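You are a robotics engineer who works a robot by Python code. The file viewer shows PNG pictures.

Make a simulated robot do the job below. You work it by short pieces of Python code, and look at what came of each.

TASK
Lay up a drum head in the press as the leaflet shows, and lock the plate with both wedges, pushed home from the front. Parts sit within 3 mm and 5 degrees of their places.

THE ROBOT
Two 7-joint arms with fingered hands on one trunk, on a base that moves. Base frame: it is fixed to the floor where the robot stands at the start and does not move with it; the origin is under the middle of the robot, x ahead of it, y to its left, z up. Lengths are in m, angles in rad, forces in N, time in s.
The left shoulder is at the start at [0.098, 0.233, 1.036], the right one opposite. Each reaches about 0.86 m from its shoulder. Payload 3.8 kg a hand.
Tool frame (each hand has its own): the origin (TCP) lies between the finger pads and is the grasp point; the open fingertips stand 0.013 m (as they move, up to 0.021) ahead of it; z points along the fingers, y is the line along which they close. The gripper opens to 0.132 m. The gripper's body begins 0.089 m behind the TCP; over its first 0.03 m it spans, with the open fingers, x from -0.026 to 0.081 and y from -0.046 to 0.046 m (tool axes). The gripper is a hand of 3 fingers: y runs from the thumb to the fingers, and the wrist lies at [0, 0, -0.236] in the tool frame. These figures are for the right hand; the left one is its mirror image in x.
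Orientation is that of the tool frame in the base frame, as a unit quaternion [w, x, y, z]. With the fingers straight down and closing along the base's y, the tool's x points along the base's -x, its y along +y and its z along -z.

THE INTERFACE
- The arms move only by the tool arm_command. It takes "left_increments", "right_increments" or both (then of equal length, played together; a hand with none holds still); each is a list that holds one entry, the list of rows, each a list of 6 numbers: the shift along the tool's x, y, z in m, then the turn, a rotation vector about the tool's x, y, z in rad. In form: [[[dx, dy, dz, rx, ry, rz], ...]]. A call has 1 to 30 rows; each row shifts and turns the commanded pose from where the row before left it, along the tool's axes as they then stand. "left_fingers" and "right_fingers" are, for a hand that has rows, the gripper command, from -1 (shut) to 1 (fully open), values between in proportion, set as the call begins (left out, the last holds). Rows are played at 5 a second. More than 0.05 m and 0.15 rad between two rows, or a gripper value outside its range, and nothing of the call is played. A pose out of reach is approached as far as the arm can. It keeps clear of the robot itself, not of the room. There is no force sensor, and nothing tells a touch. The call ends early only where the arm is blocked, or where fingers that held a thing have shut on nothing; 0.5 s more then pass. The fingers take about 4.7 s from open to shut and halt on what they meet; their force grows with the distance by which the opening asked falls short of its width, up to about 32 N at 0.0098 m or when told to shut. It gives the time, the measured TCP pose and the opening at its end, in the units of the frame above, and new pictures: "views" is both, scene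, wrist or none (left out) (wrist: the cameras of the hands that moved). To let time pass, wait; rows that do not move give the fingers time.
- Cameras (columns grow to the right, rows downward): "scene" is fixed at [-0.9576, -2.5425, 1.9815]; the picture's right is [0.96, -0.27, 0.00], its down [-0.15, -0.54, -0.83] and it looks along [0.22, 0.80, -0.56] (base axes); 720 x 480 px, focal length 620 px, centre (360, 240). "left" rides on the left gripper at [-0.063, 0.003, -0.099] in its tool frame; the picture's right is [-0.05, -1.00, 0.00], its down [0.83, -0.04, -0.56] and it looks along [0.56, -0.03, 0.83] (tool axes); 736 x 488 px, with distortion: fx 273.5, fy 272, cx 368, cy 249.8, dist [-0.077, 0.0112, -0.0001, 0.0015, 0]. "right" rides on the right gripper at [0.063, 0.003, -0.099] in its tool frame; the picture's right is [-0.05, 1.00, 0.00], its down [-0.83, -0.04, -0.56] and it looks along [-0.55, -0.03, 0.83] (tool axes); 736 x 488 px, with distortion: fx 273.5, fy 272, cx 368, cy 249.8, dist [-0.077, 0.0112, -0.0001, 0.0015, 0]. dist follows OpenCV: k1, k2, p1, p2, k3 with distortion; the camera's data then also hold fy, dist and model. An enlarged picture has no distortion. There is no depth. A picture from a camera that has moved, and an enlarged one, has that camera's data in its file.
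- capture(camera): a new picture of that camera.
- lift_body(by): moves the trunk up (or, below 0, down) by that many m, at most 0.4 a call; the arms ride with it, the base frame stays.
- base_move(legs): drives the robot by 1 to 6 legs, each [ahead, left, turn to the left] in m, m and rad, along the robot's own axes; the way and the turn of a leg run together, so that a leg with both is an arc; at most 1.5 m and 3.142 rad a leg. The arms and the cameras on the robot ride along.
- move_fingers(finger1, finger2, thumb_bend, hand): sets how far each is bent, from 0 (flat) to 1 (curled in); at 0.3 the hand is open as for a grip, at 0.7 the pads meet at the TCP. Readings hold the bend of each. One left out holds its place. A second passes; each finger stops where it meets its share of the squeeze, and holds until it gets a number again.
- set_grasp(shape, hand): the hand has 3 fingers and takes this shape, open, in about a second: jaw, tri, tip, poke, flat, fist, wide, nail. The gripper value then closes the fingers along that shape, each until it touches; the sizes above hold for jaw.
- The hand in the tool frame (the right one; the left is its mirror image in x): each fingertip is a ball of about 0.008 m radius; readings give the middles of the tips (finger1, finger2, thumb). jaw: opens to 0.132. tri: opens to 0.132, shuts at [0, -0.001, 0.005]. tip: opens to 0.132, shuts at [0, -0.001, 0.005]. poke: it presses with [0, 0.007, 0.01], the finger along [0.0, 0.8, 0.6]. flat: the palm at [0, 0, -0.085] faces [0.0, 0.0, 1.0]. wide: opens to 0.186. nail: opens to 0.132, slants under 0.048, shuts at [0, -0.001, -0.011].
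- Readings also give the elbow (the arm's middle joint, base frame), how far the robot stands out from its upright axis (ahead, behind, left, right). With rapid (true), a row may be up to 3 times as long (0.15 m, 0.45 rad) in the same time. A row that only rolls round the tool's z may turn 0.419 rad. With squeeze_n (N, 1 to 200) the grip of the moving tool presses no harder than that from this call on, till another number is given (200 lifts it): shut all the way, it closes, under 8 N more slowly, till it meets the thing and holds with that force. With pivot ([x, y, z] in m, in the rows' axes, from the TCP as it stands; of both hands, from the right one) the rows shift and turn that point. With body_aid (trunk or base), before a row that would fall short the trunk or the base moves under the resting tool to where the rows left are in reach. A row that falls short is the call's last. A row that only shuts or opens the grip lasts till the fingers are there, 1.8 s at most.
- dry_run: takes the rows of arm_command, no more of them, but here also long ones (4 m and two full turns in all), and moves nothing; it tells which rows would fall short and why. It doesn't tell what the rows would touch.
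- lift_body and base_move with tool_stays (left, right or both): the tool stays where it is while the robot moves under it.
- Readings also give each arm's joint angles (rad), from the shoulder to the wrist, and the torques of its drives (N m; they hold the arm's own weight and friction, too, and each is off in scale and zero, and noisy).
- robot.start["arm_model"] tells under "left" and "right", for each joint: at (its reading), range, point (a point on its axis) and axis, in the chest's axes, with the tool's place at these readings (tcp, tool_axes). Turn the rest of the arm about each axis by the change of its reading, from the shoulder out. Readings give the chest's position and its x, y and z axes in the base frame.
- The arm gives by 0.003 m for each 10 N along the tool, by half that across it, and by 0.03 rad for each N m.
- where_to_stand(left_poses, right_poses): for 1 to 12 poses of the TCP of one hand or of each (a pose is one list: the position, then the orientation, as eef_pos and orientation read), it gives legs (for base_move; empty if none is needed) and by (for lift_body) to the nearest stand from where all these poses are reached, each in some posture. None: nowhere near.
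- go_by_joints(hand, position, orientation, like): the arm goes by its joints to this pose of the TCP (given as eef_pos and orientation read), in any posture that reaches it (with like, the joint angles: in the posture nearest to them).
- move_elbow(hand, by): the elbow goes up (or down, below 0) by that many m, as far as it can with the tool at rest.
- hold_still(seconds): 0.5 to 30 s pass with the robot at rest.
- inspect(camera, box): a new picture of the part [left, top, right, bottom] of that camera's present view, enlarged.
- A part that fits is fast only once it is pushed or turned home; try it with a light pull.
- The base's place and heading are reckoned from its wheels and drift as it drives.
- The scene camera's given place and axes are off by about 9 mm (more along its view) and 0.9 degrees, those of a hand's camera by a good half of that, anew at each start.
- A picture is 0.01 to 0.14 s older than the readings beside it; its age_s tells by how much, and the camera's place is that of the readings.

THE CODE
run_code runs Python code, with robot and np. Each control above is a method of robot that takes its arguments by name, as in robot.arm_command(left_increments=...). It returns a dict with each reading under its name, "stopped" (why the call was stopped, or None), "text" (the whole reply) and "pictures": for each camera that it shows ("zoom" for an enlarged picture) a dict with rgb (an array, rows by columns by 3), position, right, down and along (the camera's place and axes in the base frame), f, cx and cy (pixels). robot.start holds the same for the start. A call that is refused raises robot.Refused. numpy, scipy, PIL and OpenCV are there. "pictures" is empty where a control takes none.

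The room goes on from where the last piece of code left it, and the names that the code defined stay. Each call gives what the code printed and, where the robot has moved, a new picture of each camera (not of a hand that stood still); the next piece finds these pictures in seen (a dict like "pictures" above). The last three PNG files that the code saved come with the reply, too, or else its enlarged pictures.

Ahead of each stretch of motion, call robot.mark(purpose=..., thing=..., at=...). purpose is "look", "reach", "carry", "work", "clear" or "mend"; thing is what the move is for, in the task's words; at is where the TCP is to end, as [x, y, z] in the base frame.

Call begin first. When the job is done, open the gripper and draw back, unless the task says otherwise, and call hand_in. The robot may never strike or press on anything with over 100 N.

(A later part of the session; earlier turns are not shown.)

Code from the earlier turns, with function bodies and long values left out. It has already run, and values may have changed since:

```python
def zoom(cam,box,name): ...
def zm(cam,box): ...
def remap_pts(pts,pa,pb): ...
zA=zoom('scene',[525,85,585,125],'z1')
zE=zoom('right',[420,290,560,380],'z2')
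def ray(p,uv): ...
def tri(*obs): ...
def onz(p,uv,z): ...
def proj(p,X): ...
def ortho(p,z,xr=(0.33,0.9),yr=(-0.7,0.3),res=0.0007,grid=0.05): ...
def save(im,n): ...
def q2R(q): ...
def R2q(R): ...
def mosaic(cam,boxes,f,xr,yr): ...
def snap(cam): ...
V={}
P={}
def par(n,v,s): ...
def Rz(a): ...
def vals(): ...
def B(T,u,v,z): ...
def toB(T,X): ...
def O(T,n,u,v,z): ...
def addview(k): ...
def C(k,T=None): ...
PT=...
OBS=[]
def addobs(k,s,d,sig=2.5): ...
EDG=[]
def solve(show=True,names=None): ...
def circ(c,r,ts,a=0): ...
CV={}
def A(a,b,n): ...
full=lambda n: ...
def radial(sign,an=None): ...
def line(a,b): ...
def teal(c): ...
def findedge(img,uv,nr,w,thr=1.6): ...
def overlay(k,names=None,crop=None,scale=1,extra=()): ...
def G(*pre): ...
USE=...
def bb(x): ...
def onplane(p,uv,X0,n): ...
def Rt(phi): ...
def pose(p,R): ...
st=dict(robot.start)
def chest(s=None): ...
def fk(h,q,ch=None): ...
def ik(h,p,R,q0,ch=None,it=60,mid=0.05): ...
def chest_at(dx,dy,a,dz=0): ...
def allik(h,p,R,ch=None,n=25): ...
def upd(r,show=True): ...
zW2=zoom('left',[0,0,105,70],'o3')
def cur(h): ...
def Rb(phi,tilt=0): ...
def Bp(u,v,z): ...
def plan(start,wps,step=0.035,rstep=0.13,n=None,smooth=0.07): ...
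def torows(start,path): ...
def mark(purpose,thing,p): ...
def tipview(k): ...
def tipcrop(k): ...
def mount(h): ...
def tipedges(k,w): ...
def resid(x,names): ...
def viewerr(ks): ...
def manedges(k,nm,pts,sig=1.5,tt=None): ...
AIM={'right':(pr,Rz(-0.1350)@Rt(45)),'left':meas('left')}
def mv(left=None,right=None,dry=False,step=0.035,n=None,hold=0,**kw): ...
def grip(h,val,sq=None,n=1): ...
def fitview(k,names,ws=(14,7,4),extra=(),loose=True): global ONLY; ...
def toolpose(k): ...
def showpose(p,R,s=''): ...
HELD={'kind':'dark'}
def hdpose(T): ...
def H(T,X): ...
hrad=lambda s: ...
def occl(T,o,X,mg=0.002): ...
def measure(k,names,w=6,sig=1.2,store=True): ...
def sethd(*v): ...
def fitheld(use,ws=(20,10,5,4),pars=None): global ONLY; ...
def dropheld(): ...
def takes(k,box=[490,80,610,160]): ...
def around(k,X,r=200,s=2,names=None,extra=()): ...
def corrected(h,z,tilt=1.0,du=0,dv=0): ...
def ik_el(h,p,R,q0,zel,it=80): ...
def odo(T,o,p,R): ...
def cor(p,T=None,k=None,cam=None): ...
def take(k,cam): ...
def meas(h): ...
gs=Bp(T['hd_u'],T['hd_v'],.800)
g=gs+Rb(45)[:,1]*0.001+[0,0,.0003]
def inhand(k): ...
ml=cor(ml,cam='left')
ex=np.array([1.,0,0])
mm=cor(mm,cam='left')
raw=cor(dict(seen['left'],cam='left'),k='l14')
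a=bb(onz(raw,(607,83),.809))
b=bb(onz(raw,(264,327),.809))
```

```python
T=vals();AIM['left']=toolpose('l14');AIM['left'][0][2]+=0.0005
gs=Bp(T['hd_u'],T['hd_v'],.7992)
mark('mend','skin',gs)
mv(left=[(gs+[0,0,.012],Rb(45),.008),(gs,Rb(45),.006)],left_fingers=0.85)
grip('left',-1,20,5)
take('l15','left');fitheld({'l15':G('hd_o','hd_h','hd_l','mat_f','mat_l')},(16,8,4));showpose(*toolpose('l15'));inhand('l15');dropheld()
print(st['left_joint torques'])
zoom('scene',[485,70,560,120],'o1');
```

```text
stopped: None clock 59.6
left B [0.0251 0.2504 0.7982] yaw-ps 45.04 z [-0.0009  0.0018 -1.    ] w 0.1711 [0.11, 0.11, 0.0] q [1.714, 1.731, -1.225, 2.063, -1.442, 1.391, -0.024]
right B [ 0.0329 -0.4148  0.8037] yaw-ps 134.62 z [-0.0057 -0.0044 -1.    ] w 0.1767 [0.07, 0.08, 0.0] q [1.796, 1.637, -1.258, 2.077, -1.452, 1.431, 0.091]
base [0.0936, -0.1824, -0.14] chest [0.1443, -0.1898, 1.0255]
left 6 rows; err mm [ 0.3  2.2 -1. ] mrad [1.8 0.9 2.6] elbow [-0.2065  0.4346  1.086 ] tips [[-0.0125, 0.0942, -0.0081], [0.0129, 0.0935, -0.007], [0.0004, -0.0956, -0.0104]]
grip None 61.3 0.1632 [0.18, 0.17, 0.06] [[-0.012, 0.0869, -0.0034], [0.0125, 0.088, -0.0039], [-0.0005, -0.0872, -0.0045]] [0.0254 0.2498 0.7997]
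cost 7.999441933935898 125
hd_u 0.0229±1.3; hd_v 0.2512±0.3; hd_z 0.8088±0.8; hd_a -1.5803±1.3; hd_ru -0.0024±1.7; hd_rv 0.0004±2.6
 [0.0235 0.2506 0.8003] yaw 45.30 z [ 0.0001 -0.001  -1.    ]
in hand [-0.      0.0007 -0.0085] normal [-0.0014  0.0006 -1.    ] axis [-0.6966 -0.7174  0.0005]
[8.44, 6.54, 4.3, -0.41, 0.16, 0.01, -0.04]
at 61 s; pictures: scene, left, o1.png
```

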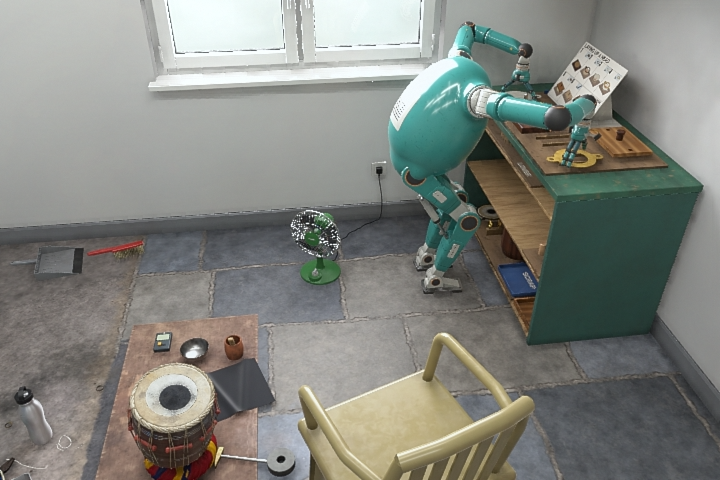

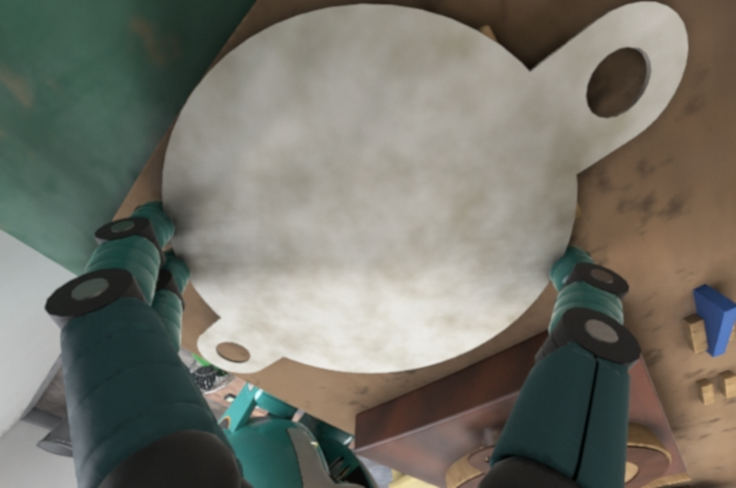

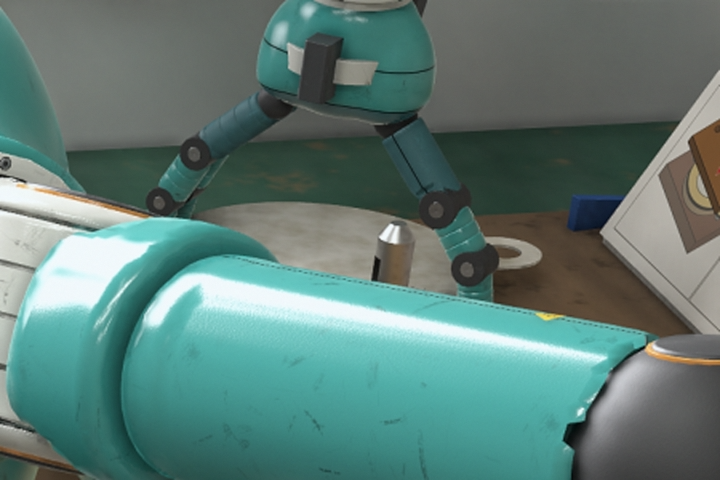

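```python
mark('carry','skin',Bp(0,0,.84))
mv(left=[(AIM['left'][0]+[0,0,.005],AIM['left'][1],.004)])
if not st['stopped']:
    take('l16','left');P['hd_z'][0]+=.002;fitheld({'l16':G('hd_o','hd_h','hd_l','mat_f','mat_l')},(16,8,4));showpose(*toolpose('l16'));inhand('l16');dropheld()
else: grip('left',0.9)
print(st['left_joint torques'])
zoom('scene',[485,70,560,120],'o1');
```

```text
stopped: None clock 62.3
left B [0.026  0.2497 0.8031] yaw-ps 45.04 z [-0.0018 -0.0009 -1.    ] w 0.1627 [0.18, 0.17, 0.06] q [1.719, 1.733, -1.22, 2.061, -1.433, 1.401, -0.028]
right B [ 0.0329 -0.4149  0.8037] yaw-ps 134.62 z [-0.0057 -0.0044 -1.    ] w 0.1767 [0.07, 0.08, 0.0] q [1.796, 1.637, -1.258, 2.077, -1.452, 1.431, 0.091]
base [0.0936, -0.1824, -0.14] chest [0.1443, -0.1898, 1.0255]
left 3 rows; err mm [ 1.2  1.5 -1.1] mrad [-0.9  1.8  2.6] elbow [-0.2057  0.4297  1.086 ] tips [[-0.012, 0.0869, -0.0034], [0.0125, 0.088, -0.0039], [0.0001, -0.0867, -0.0044]]
cost 7.176925899814943 125
hd_u 0.0233±1.3; hd_v 0.2509±0.3; hd_z 0.8107±0.8; hd_a -1.5835±1.3; hd_ru -0.0009±1.8; hd_rv 0.0078±2.6
 [0.0239 0.2505 0.8031] yaw 45.22 z [-0.0027  0.0017 -1.    ]
in hand [ 0.0001  0.0008 -0.0076] normal [-0.0054 -0.0018 -1.    ] axis [-0.6953 -0.7187  0.005 ]
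[10.35, 6.7, 6.32, -0.47, 0.08, 0.08, 0.06]
at 62 s; pictures: scene, o1.png
```

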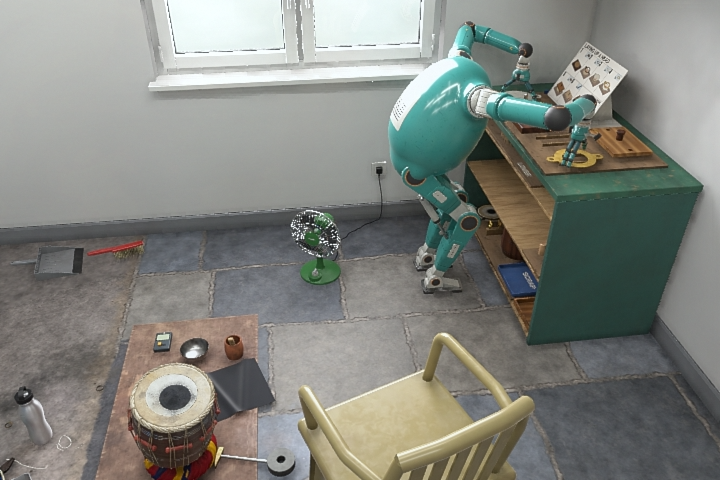

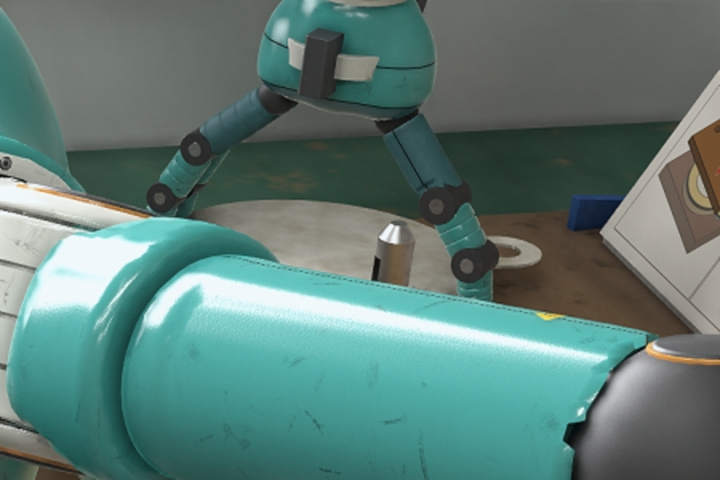

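```python
mv(left=[(AIM['left'][0]+[0,0,.012],AIM['left'][1],.003)])
if not st['stopped']:
    take('l17','left');P['hd_z'][0]+=.012;fitheld({'l17':G('hd_o','hd_h','hd_l','mat_f','mat_l')},(16,8,4));showpose(*toolpose('l17'));inhand('l17');dropheld()
else: grip('left',0.9)
zoom('scene',[485,70,560,120],'o1');
```

```text
stopped: None clock 63.9
left B [0.0271 0.25   0.8165] yaw-ps 45.04 z [-0.0018 -0.0009 -1.    ] w 0.1627 [0.18, 0.17, 0.06] q [1.738, 1.742, -1.199, 2.054, -1.41, 1.435, -0.035]
right B [ 0.0328 -0.4148  0.8037] yaw-ps 134.62 z [-0.0057 -0.0044 -1.    ] w 0.1767 [0.07, 0.08, 0.0] q [1.796, 1.637, -1.258, 2.077, -1.452, 1.431, 0.091]
base [0.0936, -0.1824, -0.14] chest [0.1443, -0.1898, 1.0255]
left 7 rows; err mm [2.3 1.9 0.3] mrad [-0.9  1.8  2.6] elbow [-0.2098  0.4326  1.0878] tips [[-0.012, 0.0869, -0.0034], [0.0125, 0.088, -0.0039], [0.0001, -0.0867, -0.0044]]
cost 7.164617332132751 122
hd_u 0.0232±1.3; hd_v 0.2512±0.3; hd_z 0.8238±0.9; hd_a -1.5852±1.4; hd_ru -0.0026±1.6; hd_rv 0.0046±2.7
 [0.0239 0.2507 0.8162] yaw 45.12 z [ 0.0004  0.0004 -1.    ]
in hand [ 0.0001  0.0008 -0.0076] normal [-0.0057 -0.0015 -1.    ] axis [-0.6953 -0.7187  0.005 ]
at 64 s; pictures: scene, left, o1.png
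```

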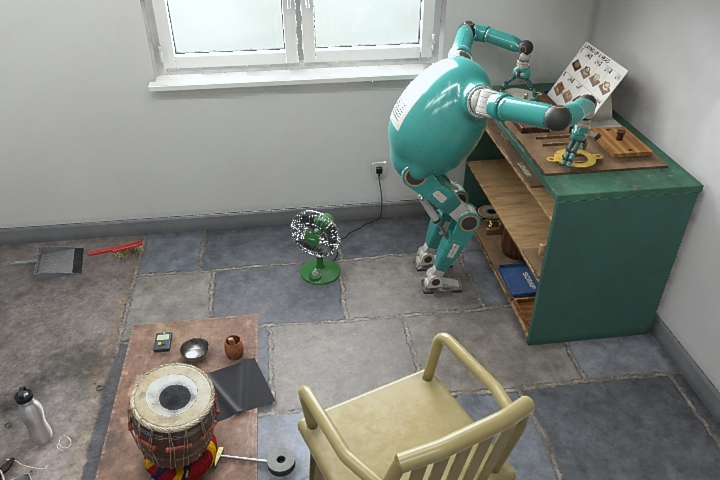

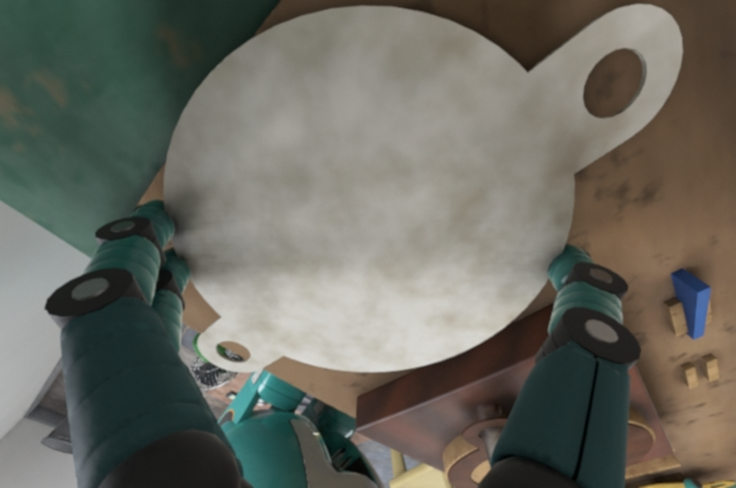

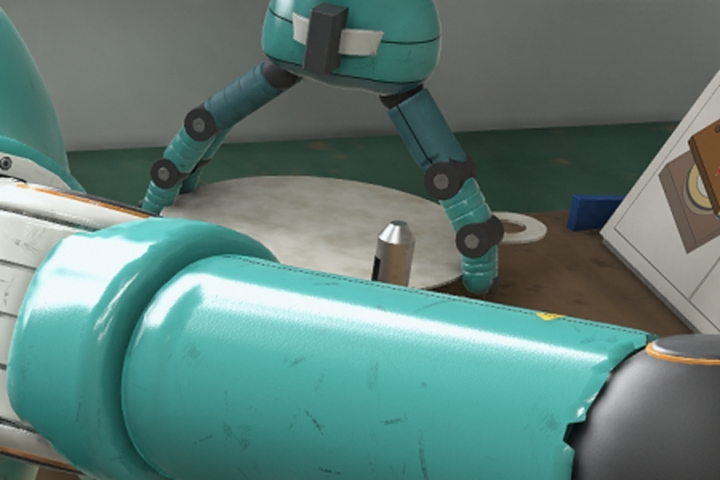

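```python
wp=[(Bp(.022,.238,.913),Rb(36),.016),(Bp(.01,.125,.917),Rb(-5),.018),(Bp(0,.015,.912),Rb(-42),.018),(Bp(0,0,.890),Rb(-44.05),.012)]
mv(left=wp,dry=True)
mv(left=wp)
if not st['stopped']:
    take('l18','left');takes('s18');sethd(0,0,.898,0,0,0)
    fitheld({'l18':G('hd_o','hd_h','hd_l','mat_f','topL','yel_hf','yel_lf')},(20,10,5));showpose(*toolpose('l18'));inhand('l18')
    save(overlay('l18',USE['l18'],None,.55),'o1');save(overlay('s18',G('hd_o','hd_h','hd_l','top'),None,2),'o2');dropheld()
else: grip('left',0.9)
```

```text
23 every row is in reach
left fingertips at the last pose, as now bent (base frame): [[0.605, -0.096, 0.894], [0.591, -0.076, 0.894], [0.461, -0.194, 0.894]]
stopped: None clock 68.8
left B [ 0.0028 -0.0006  0.8895] yaw-ps -44.00 z [-0.0019  0.0006 -1.    ] w 0.1625 [0.18, 0.18, 0.06] q [2.039, 1.063, -1.073, 2.08, -1.349, 1.731, -0.829]
right B [ 0.0329 -0.4148  0.8036] yaw-ps 134.62 z [-0.0057 -0.0044 -1.    ] w 0.1767 [0.07, 0.08, 0.0] q [1.798, 1.637, -1.257, 2.079, -1.45, 1.435, 0.091]
base [0.0936, -0.1824, -0.14] chest [0.1449, -0.1896, 1.0253]
left 23 rows; err mm [ 2.1  1.8 -0.5] mrad [0.6 1.9 2.8] elbow [-0.0444  0.29    1.072 ] tips [[-0.012, 0.0864, -0.0024], [0.0125, 0.088, -0.0039], [-0.0007, -0.0878, -0.0039]]
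cost 9.29181413287639 117
hd_u -0.0002±1.0; hd_v 0.0014±1.5; hd_z 0.8972±1.2; hd_a 0.0026±2.1; hd_ru 0.0220±2.4; hd_rv 0.0240±2.8
 [-0.0006  0.0008  0.8897] yaw -43.90 z [-0.0024  0.0024 -1.    ]
in hand [ 0.0002  0.0007 -0.0075] normal [-0.0292  0.0009 -0.9996] axis [ 0.6951  0.7187 -0.0196]
at 69 s; pictures: scene, left, o1.png, o2.png
```

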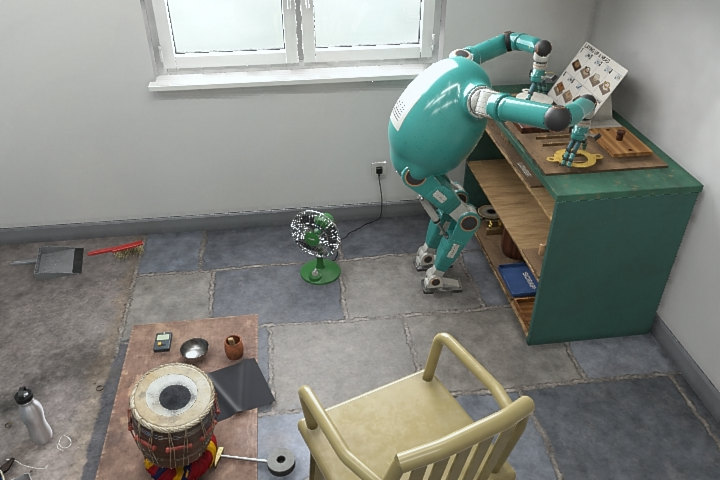

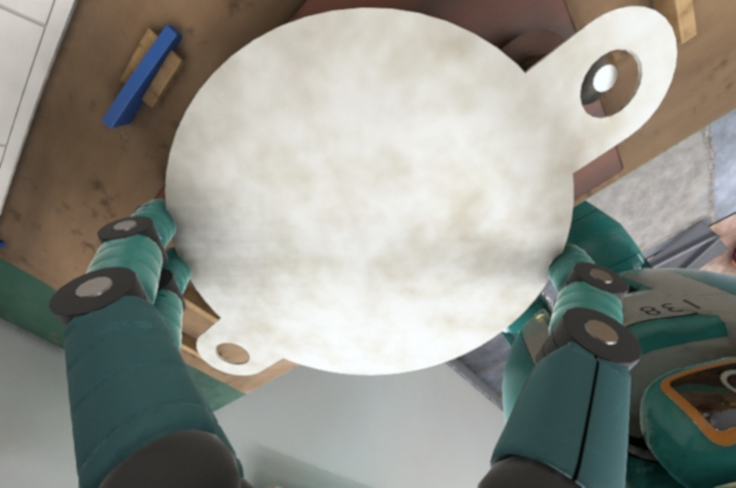

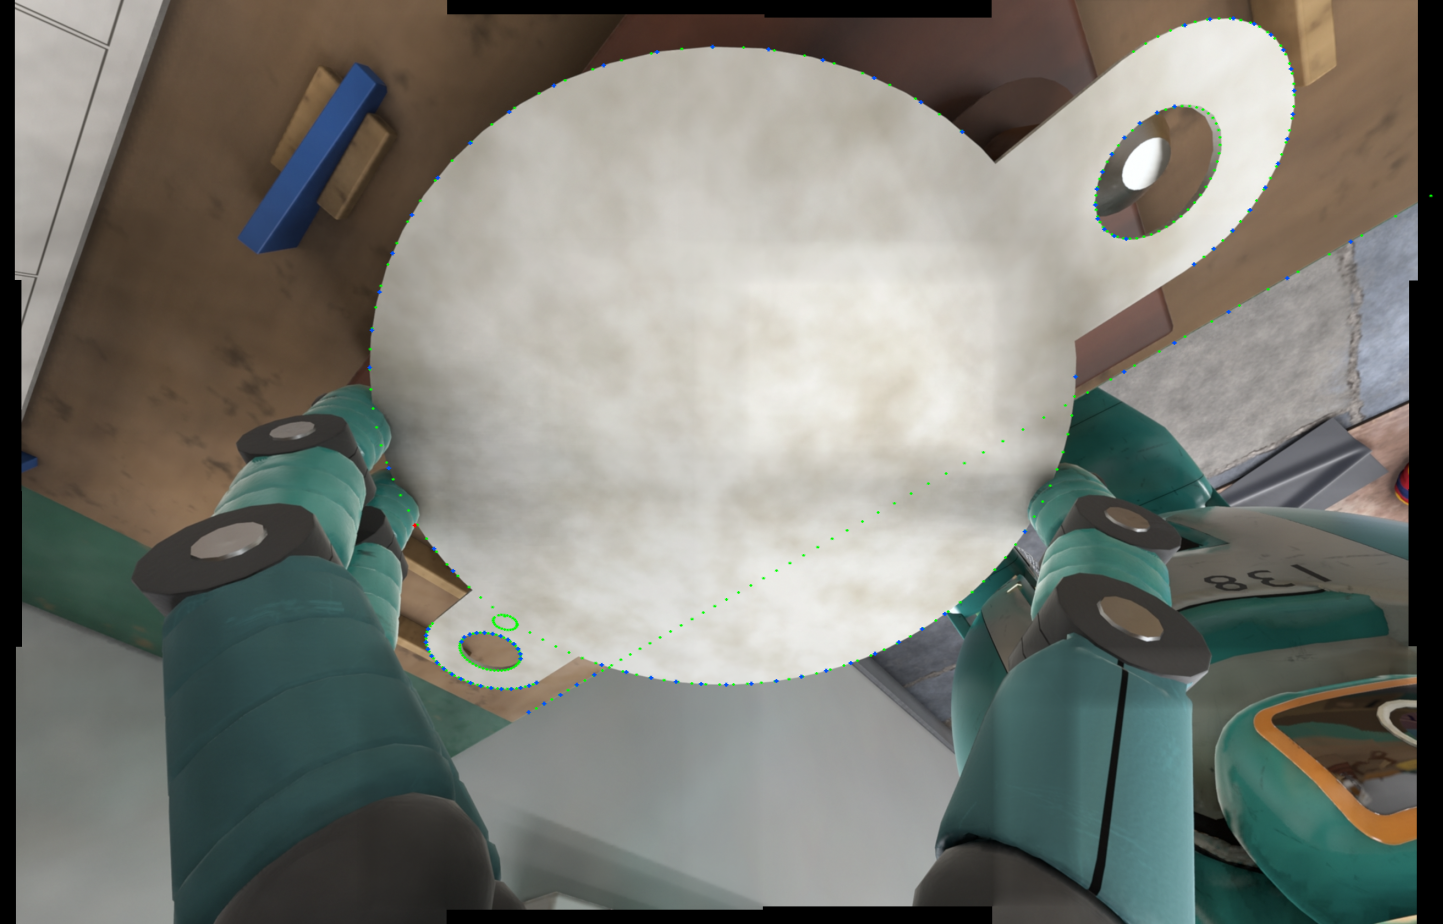

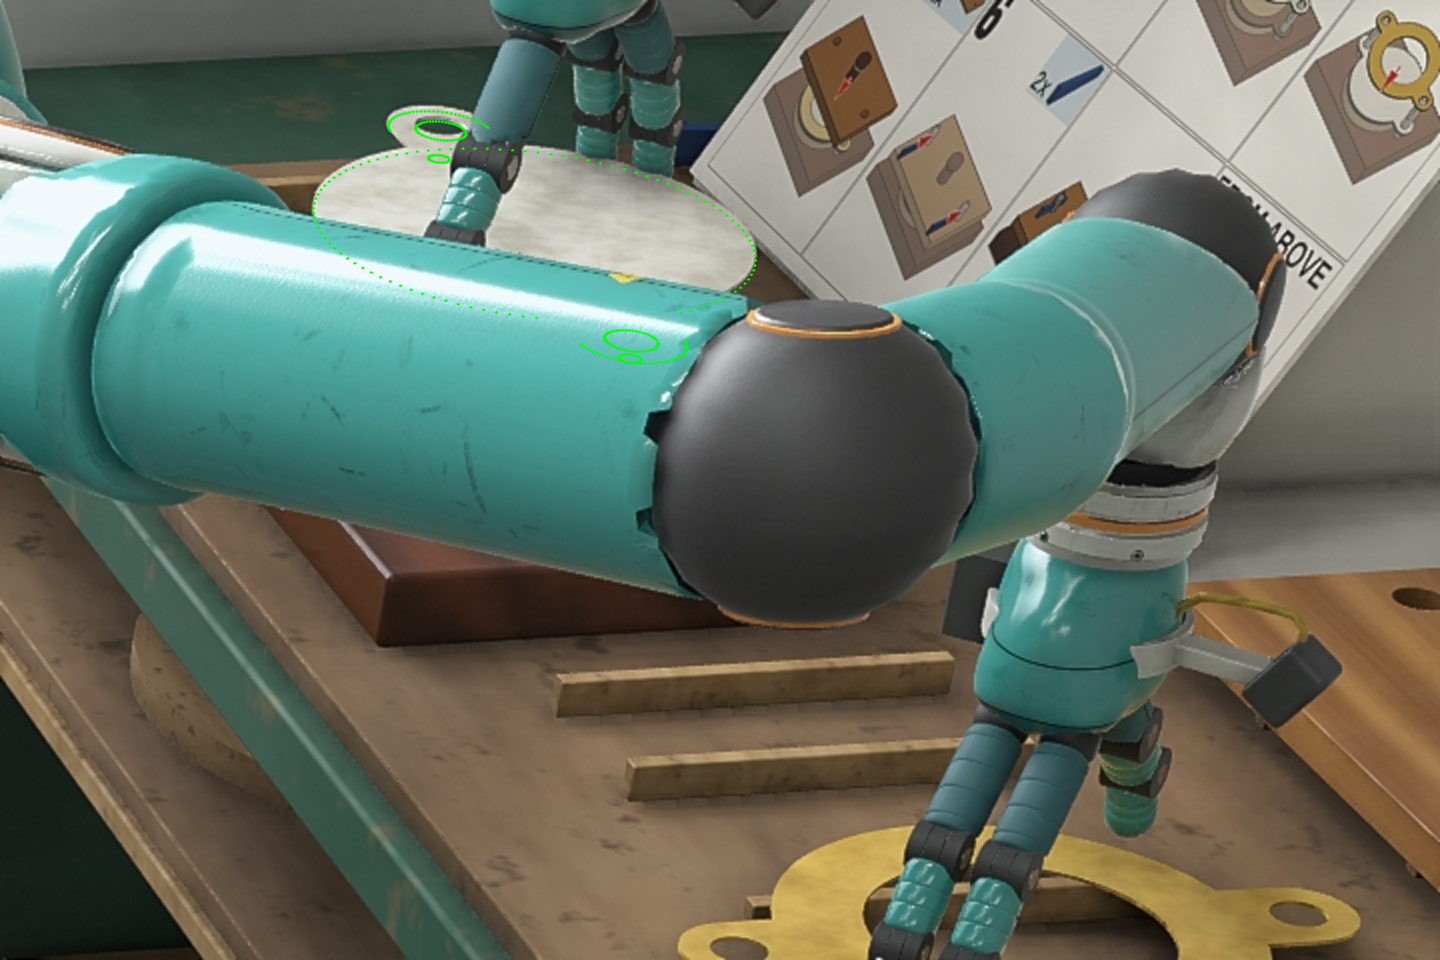

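```python
fitheld({'l18':G('hd_o','hd_h','hd_l','mat_f','topR','coneR','press_f','press_r'),'s18':G('hd_hL','hd_lL')},(14,8,4));dropheld()
T=vals()
assert abs(T['hd_u'])<.004 and abs(T['hd_v'])<.005
mv(left=[(*corrected('left',.8862,.9),.006)])
take('l19','left');takes('s19');sethd(0,0,.886,0,0,0)
fitheld({'l19':G('hd_o','hd_h','hd_l','mat_f','top','press_f','press_r'),'s19':G('hd_hL','hd_lL')},(20,10,5,4));inhand('l19')
save(np.hstack([around('l19',Bp(0,.1,.885),100,3.5),around('l19',Bp(0,-.1,.885),200,1.75)]),'o2');dropheld()
```

```text
cost 17.61924991667284 157
hd_u 0.0005±0.1; hd_v 0.0026±0.2; hd_z 0.8989±0.2; hd_a 0.0022±1.0; hd_ru 0.0229±1.1; hd_rv 0.0206±1.3
stopped: None clock 70.1
left B [ 0.0019 -0.0035  0.8777] yaw-ps -44.00 z [ 0.0159 -0.0221 -0.9996] w 0.1625 [0.18, 0.18, 0.06] q [2.009, 1.068, -1.077, 2.112, -1.393, 1.695, -0.819]
right B [ 0.0329 -0.415   0.8036] yaw-ps 134.62 z [-0.0057 -0.0044 -1.    ] w 0.1767 [0.07, 0.08, 0.0] q [1.798, 1.637, -1.257, 2.079, -1.45, 1.433, 0.091]
base [0.0936, -0.1824, -0.14] chest [0.1449, -0.1897, 1.0253]
left 5 rows; err mm [1.5 1.6 0.3] mrad [-1.5  2.7  5. ] elbow [-0.0447  0.2927  1.0663] tips [[-0.012, 0.0864, -0.0024], [0.0125, 0.088, -0.0039], [-0.0007, -0.0878, -0.0039]]
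cost 18.26582287507256 171
hd_u 0.0005±0.1; hd_v 0.0006±0.1; hd_z 0.8856±0.1; hd_a -0.0010±0.8; hd_ru 0.0024±1.1; hd_rv 0.0100±1.2
in hand [ 0.0002  0.0007 -0.0075] normal [-0.0294  0.0009 -0.9996] axis [ 0.695   0.7187 -0.0198]
at 70 s; pictures: scene, left, o2.png
```

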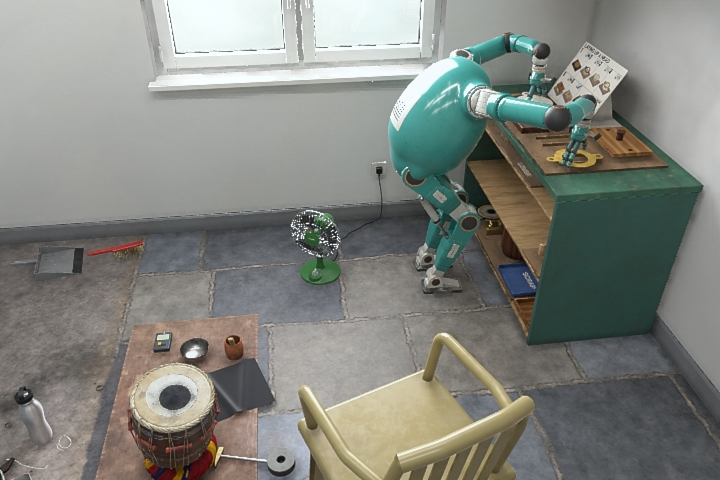

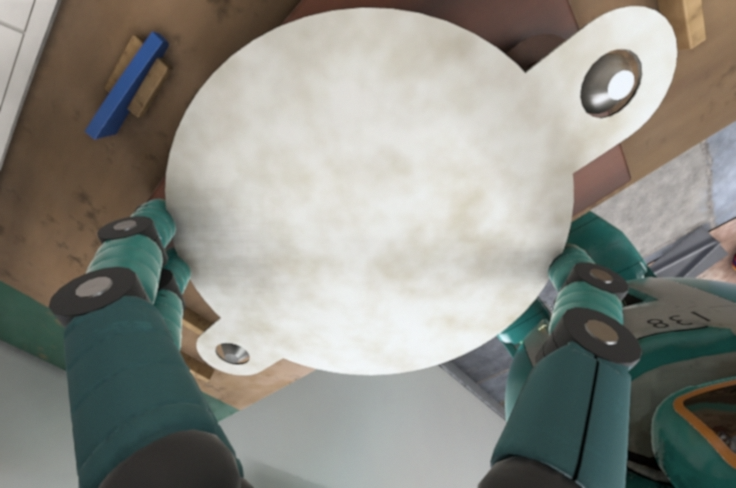

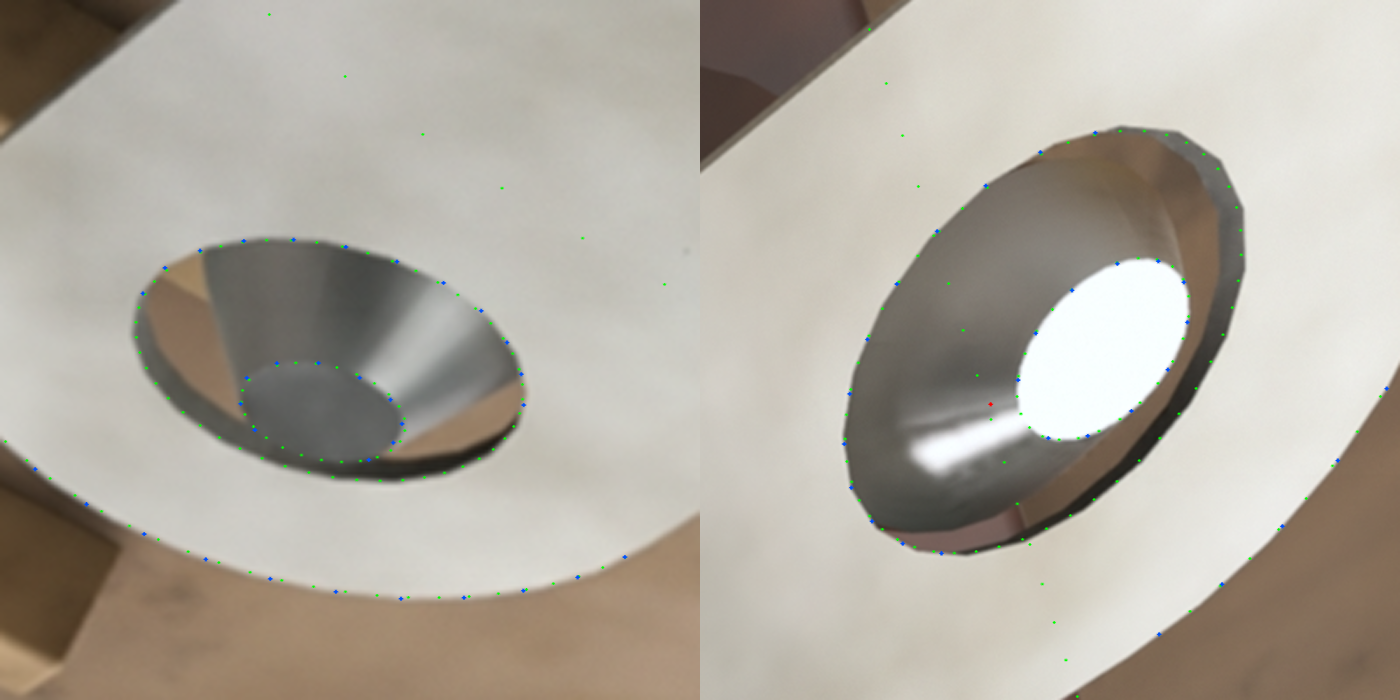

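```python
a=corrected('left',.8835,0.3);b=corrected('left',.849,0.3)
mv(left=[(*a,.003),(*b,.005)])
take('l20','left');sethd(0,0,.849,0,0,0)
fitheld({'l20':G('hd_o','hd_h','hd_l','mat_f','top','cone','press_f','press_r')},(30,15,8,4));inhand('l20');dropheld()
save(overlay('l20',USE['l20'],None,.55),'o1')
mark('clear','skin',Bp(0,0,.92))
grip('left',0.9)
```

```text
stopped: None clock 72.4
left B [ 0.0027 -0.0047  0.8467] yaw-ps -44.00 z [ 0.0292 -0.0264 -0.9992] w 0.1636 [0.18, 0.17, 0.04] q [1.957, 1.061, -1.122, 2.133, -1.471, 1.637, -0.815]
right B [ 0.0325 -0.4145  0.8038] yaw-ps 134.62 z [-0.0038 -0.005  -1.    ] w 0.1767 [0.07, 0.08, 0.0] q [1.794, 1.635, -1.258, 2.077, -1.452, 1.429, 0.091]
base [0.0936, -0.1824, -0.14] chest [0.144, -0.1893, 1.0261]
left 10 rows; err mm [2.7 1.  5.9] mrad [-5.1 -7.6  4.1] elbow [-0.0459  0.2953  1.0516] tips [[-0.012, 0.0864, -0.0024], [0.0125, 0.088, -0.0039], [-0.0003, -0.0883, -0.0044]]
cost 16.226573647407818 99
hd_u -0.0005±0.5; hd_v 0.0002±0.3; hd_z 0.8547±0.2; hd_a -0.0141±4.7; hd_ru 0.0159±2.5; hd_rv 0.0262±5.0
in hand [ 0.0024  0.0003 -0.0082] normal [-0.0629  0.0065 -0.998 ] axis [ 0.6842  0.7283 -0.0384]
grip None 73.7 0.1764 [0.08, 0.08, 0.0] [[-0.0123, 0.097, -0.0087], [0.0119, 0.0964, -0.0091], [-0.0009, -0.0971, -0.0113]] [ 0.0014 -0.0059  0.841 ]
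at 74 s; pictures: scene, left, o1.png
```

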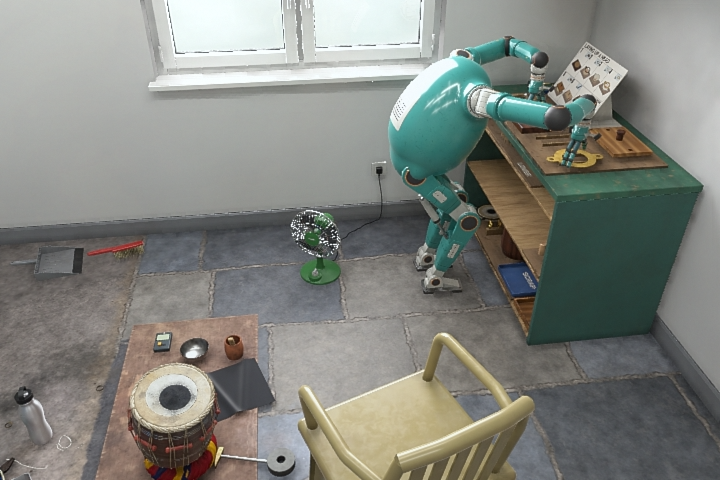

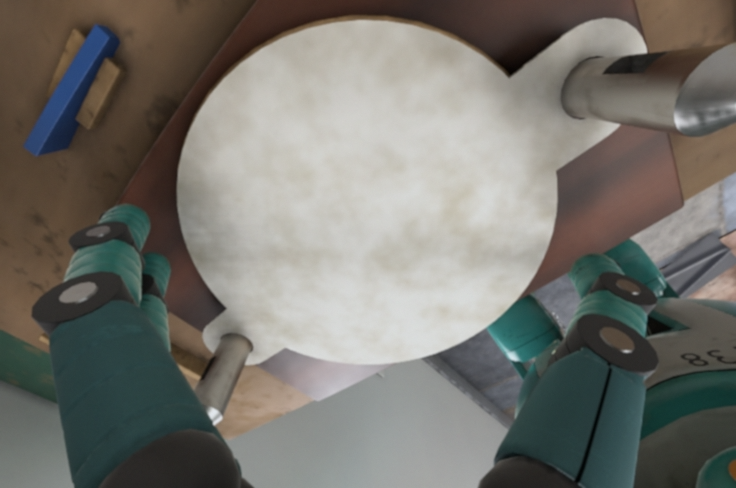

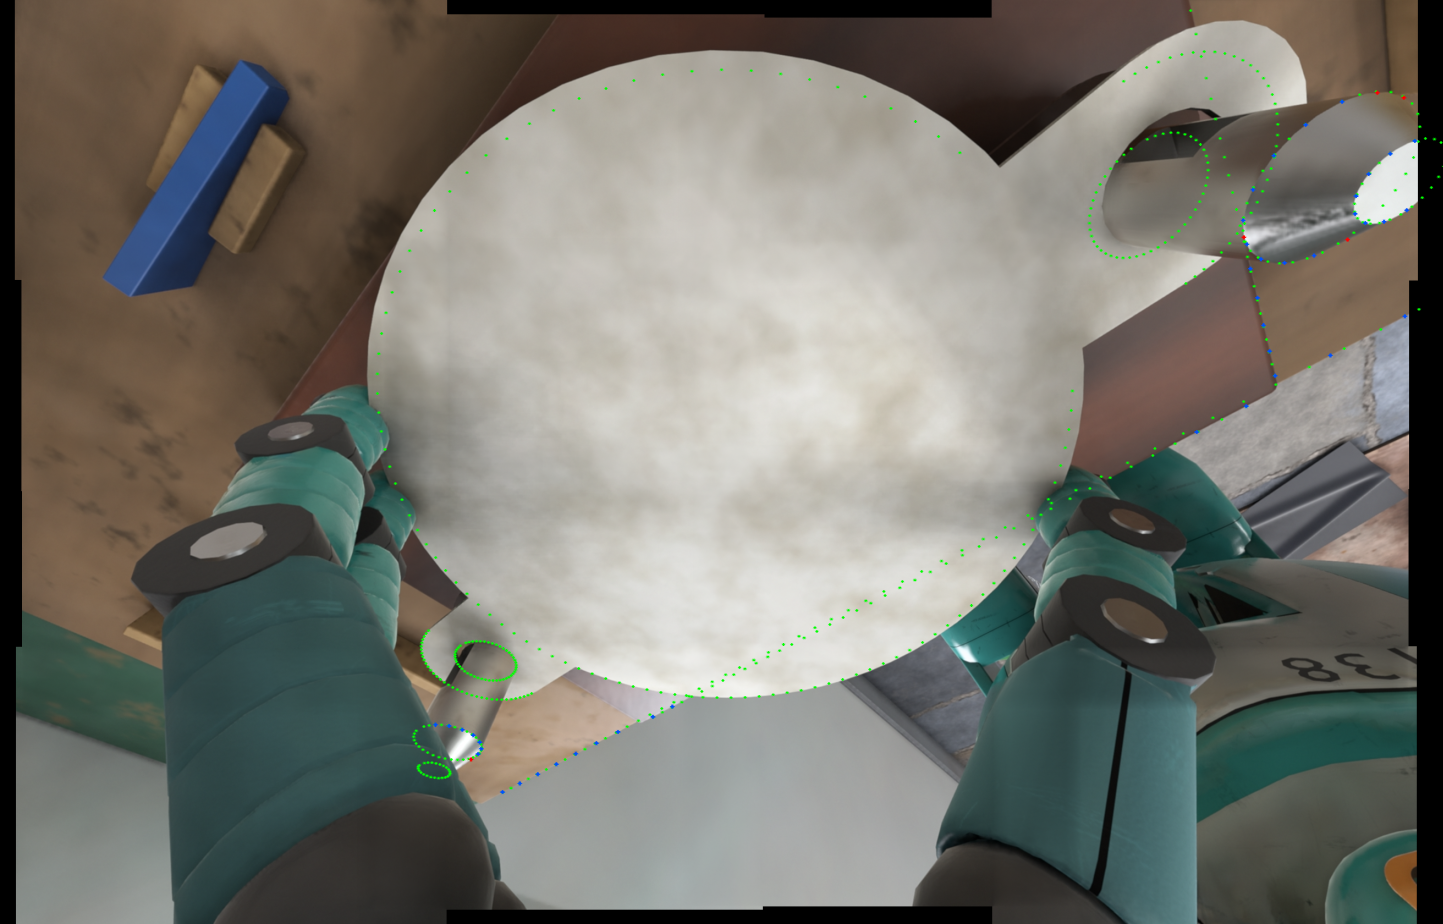

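```python
EDG[:]=[e for e in EDG if e[0]!='l20']
take('l21','left');sethd(0,0,.8405,0,0,0)
fitheld({'l21':G('hd_o','hd_lR','mat_f','top','cone','press_f','press_r')},(20,10,5,4));showpose(*toolpose('l21'));showpose(*meas('left'));showpose(*AIM['left'])
save(overlay('l21',USE['l21'],None,.55),'o1');dropheld()
```

```text
cost 8.88444016100464 110
hd_u -0.0004±0.1; hd_v -0.0001±0.1; hd_z 0.8405±0.1; hd_a -0.0012±0.9; hd_ru 0.0012±1.2; hd_rv 0.0023±1.7
 [-0.0002 -0.0025  0.8412] yaw -44.11 z [ 0.0201 -0.0192 -0.9996]
 [ 0.0007 -0.0036  0.841 ] yaw -43.78 z [ 0.0235 -0.0182 -0.9996]
 [-0.0008 -0.0033  0.8408] yaw -44.12 z [ 0.0215 -0.0213 -0.9995]
at 74 s; pictures: o1.png
```

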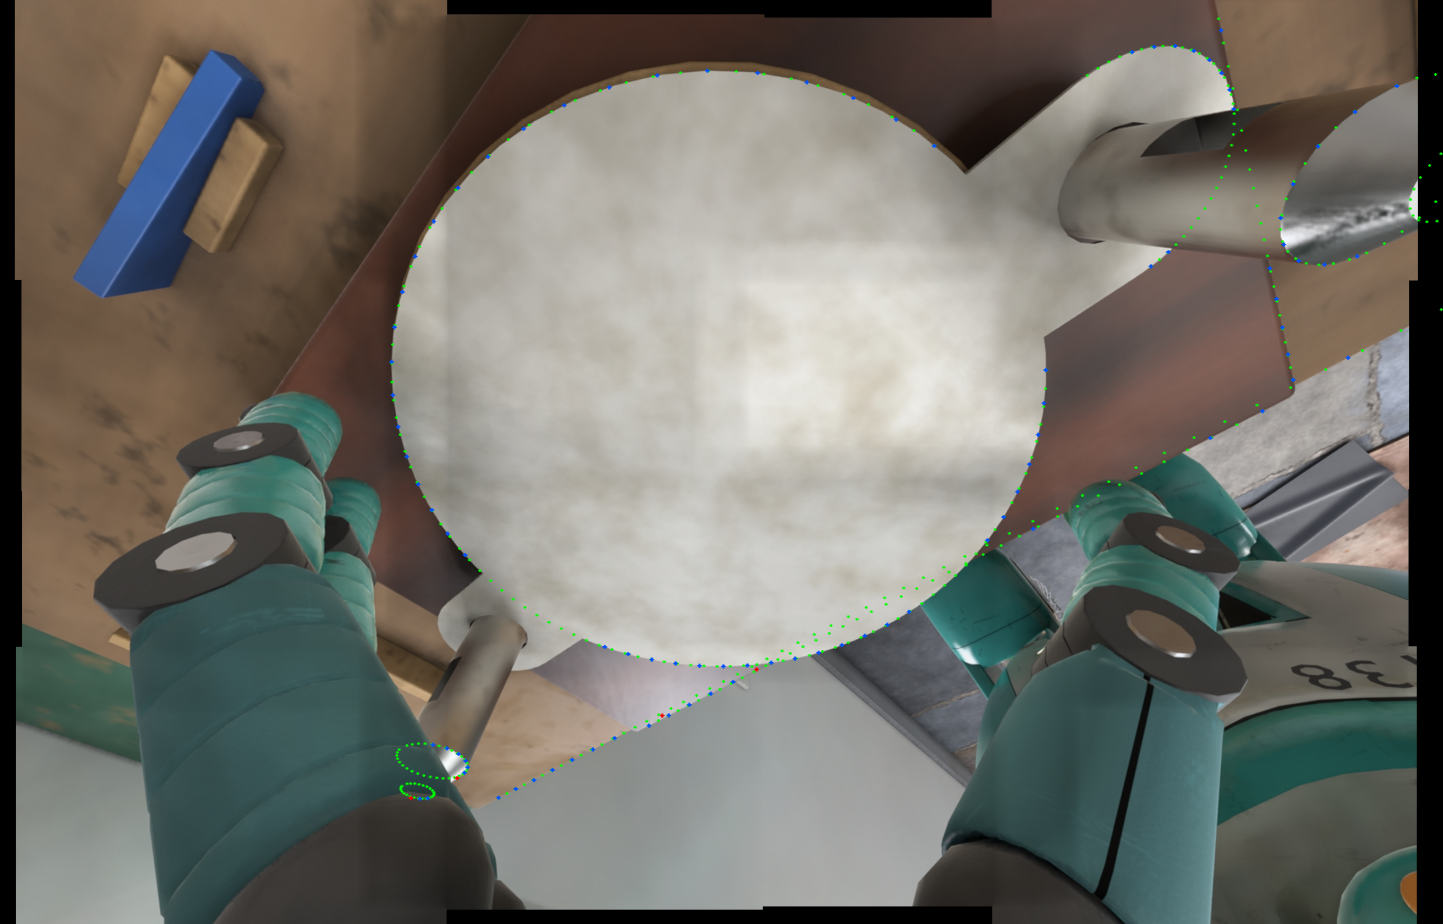

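```python
def teal(c): return (c[...,1]>c[...,0]*1.15+3)&(c[...,2]>c[...,0]*1.15+3)&(c[...,2]>c[...,1]*0.88)&(c[...,2]<c[...,1]*1.18)&(c[...,1]>c[...,0]*1.35)
for n,v,s in(('wL',.075,.01),('wt',.0075,.003),('wh',.019,.005),('wl',.007,.005),('w1_u',.145,.02),('w1_v',.102,.02),('w1_a',-np.pi/2,.1),('w2_u',.187,.02),('w2_v',.311,.02),('w2_a',0,.3)): par(n,v,s)
def wverts(T): # head at x=0, tip at x=L; order: head bottom r,l; head top r,l; tip bottom r,l; tip top r,l
    t=T['wt']/2;return np.array([[x,y,z] for x,hh in((0,T['wh']),(T['wL'],T['wl'])) for z in(0,hh) for y in(-t,t)])
def Wv(T,w):
    if w=='hw': return H(T,wverts(T))
    return B(T,T[w+'_u'],T[w+'_v'],T['zmat'])+wverts(T)@Rz(T['psi']+T[w+'_a']).T
WE=[(0,1),(2,3),(4,5),(6,7),(0,2),(1,3),(4,6),(5,7),(0,4),(1,5),(2,6),(3,7)]
WF=[(0,2,3,1),(4,5,7,6),(0,4,6,2),(1,3,7,5),(2,6,7,3),(0,1,5,4)]
for w in('w1','w2','hw'):
    for i in range(8): PT[f'{w}p{i}']=lambda T,w=w,i=i:Wv(T,w)[i]
    for a,b in WE: CV[f'{w}_{a}{b}']=((lambda T,ts,w=w,a=a,b=b:(lambda X:X[a]+np.outer(ts,X[b]-X[a]))(Wv(T,w))),np.linspace(.04,.96,14) if b-a==4 else np.linspace(.25,.75,4),None)
def wvis(k,w):
    X=Wv(vals(),w);o=C(k)['position'];c=X.mean(0);out=set()
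    for f in WF:
        n=np.cross(X[f[1]]-X[f[0]],X[f[2]]-X[f[0]]);n*=np.sign(n@(X[f[0]]-c))
        if n@(o-X[f[0]])>0: out|={f'{w}_{min(f[i],f[i-1])}{max(f[i],f[i-1])}' for i in range(4)}
    return sorted(out)
addobs('l21',.55,dict(w1p3=(74,278),w1p2=(104,297),w1p0=(171,286),w1p7=(213,51),w1p6=(238,65),w1p4=(264,86)),3)
addobs('r4',.55,dict(w1p3=(245,295),w1p2=(265,306),w1p0=(300,296),w1p7=(327,113),w1p6=(346,119),w1p4=(358,133)),3)
addobs('l1',.6,dict(w1p3=(577,220),w1p2=(576,236),w1p7=(733,229),w1p6=(733,245)),3)
for n,uv in dict(w2p3=(136,273),w2p2=(176,265),w2p0=(321,287),w2p1=(290,296)).items(): OBS.append(('l1',n,remap_pts([uv],zW2,V['l1'])[0],2))
for n,uv in dict(w2p3=(236,64),w2p2=(243,70),w2p0=(238,109),w2p1=(229,104)).items(): OBS.append(('s0',n,remap_pts([uv],zA,V['s0'])[0],1.5))
WP=['wL','wt','wh','wl','w1_u','w1_v','w1_a','w2_u','w2_v','w2_a']
HELD['kind']=None
solve(True,WP)
save(np.vstack([np.hstack([around(k,Wv(vals(),'w1').mean(0),250,1.0,wvis(k,'w1')) for k in('l21','r4','l1')]),np.hstack([around(k,Wv(vals(),'w2')[0],125,2,wvis(k,'w2')) for k in('l1','r4','r1')])]),'o1')
```

```text
cost 328.5801905811196 3372
wL 0.0743±0.4; wt 0.0059±0.2; wh 0.0181±0.3; wl 0.0072±0.4; w1_u 0.1444±0.2; w1_v 0.1040±0.3; w1_a -1.5636±4.0; w2_u 0.1868±0.2; w2_v 0.3124±0.3; w2_a 0.1986±54.6
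at 74 s; pictures: o1.png
```

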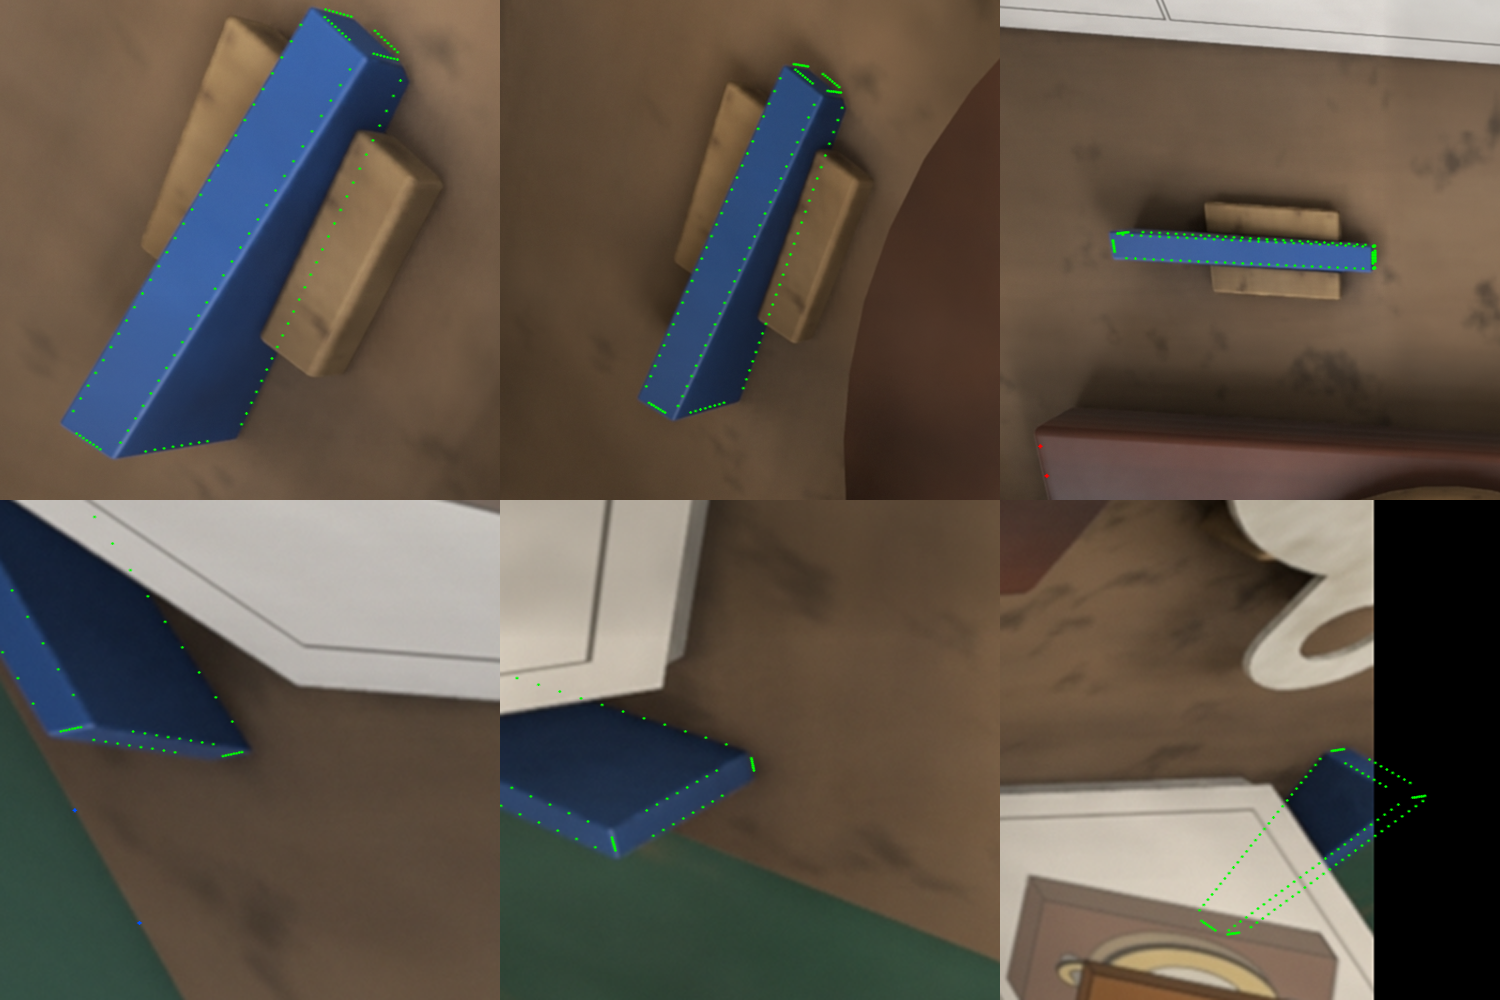

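```python
ks=('l21','r4','l1','l2','r5','s0');ONLY=list(ks)
for w in(5,3):
    for k in ks: measure(k,[n for n in wvis(k,'w1') if n not in('w1_04','w1_15')],w)
    for k in('l1','r4'):
        for n in wvis(k,'w2'):
            if n[-2:] in('04','15','26','37'): CV[n]=(CV[n][0],np.linspace(.03,.22,8),None)
        measure(k,[n for n in wvis(k,'w2') if n[-2] in '0123'],w)
    solve(w==3,WP)
ONLY=None
T=vals();U=Rz(T['psi'])[:,0];Vv=Rz(T['psi'])[:,1]
cE=cor(zE,k='r0',cam='right');cA=cor(zA,cam='scene')
print([bb(onplane(cE,uv,Bp(-.0083,0,0),U)) for uv in((316,86),(341,89),(336,131),(362,131))])
cW=cor(zW2,k='l1',cam='left')
c=proj(C('r4'),Wv(vals(),'w2')[0])[0]
print('leaf corner',bb(tri((cW,(363,228)),(cA,(270,109)))[0]))
print('rails',[bb(onz(C('l1'),np.array(uv)/.6,.7985)) for uv in((634,204),(713,210),(637,256),(713,260))])
def slot(v,u,w=.0035,z0=.854,z1=.870): return np.array([Bp(u,v+a,z) for a in(-w,w) for z in np.linspace(z0,z1,5)])
save(np.vstack([np.hstack([around('l1',Bp(0,.1,.862),50,5,[],[slot(.0998,.0083)]),around('l1',Bp(0,-.1,.862),50,5,[],[slot(-.0998,.0083)]),around('r0',Bp(0,-.1,.862),50,5,[],[slot(-.0998,-.0083)])]),np.hstack([around('l21',Bp(0.008,-.1,.862),250,1,[],[slot(-.0998,.0083)]),around('l21',Bp(0,.1,.862),125,2,[],[slot(.0998,.0083)]),around('s0',Bp(0,-.1,.862),25,10,[],[slot(-.0998,-.0083)])])]),'o1')
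kc=lambda z,r:circ(O(T,'pl',0,0,z),r,full(30))
exk=[kc(T['zpl'],.015),kc(T['zpl']+.029,.02),kc(T['zpl']+.038,.02),[O(T,'pl',a*T['pla'],b*T['plb'],T['zpl']-.016) for a in(-1,1) for b in(-1,1)]]
save(np.hstack([around(k,O(T,'pl',0,0,.83),200,2,[],exk) for k in('s0','r0')]),'o2')
```

```text
cost 245.04008233075768 1576
wL 0.0743±0.1; wt 0.0068±0.0; wh 0.0180±0.1; wl 0.0073±0.1; w1_u 0.1446±0.0; w1_v 0.1045±0.1; w1_a -1.5682±1.2; w2_u 0.1867±0.1; w2_v 0.3125±0.1; w2_a 0.2005±11.2
[array([-0.0083, -0.1032,  0.8548]), array([-0.0083, -0.096 ,  0.8554]), array([-0.0083, -0.1038,  0.8721]), array([-0.0083, -0.0961,  0.8715])]
leaf corner [0.1941 0.2918 0.8001]
rails [array([0.156 , 0.0793, 0.7985]), array([0.1557, 0.0402, 0.7985]), array([0.133 , 0.0804, 0.7985]), array([0.1334, 0.0408, 0.7985])]
at 74 s; pictures: o1.png, o2.png
```

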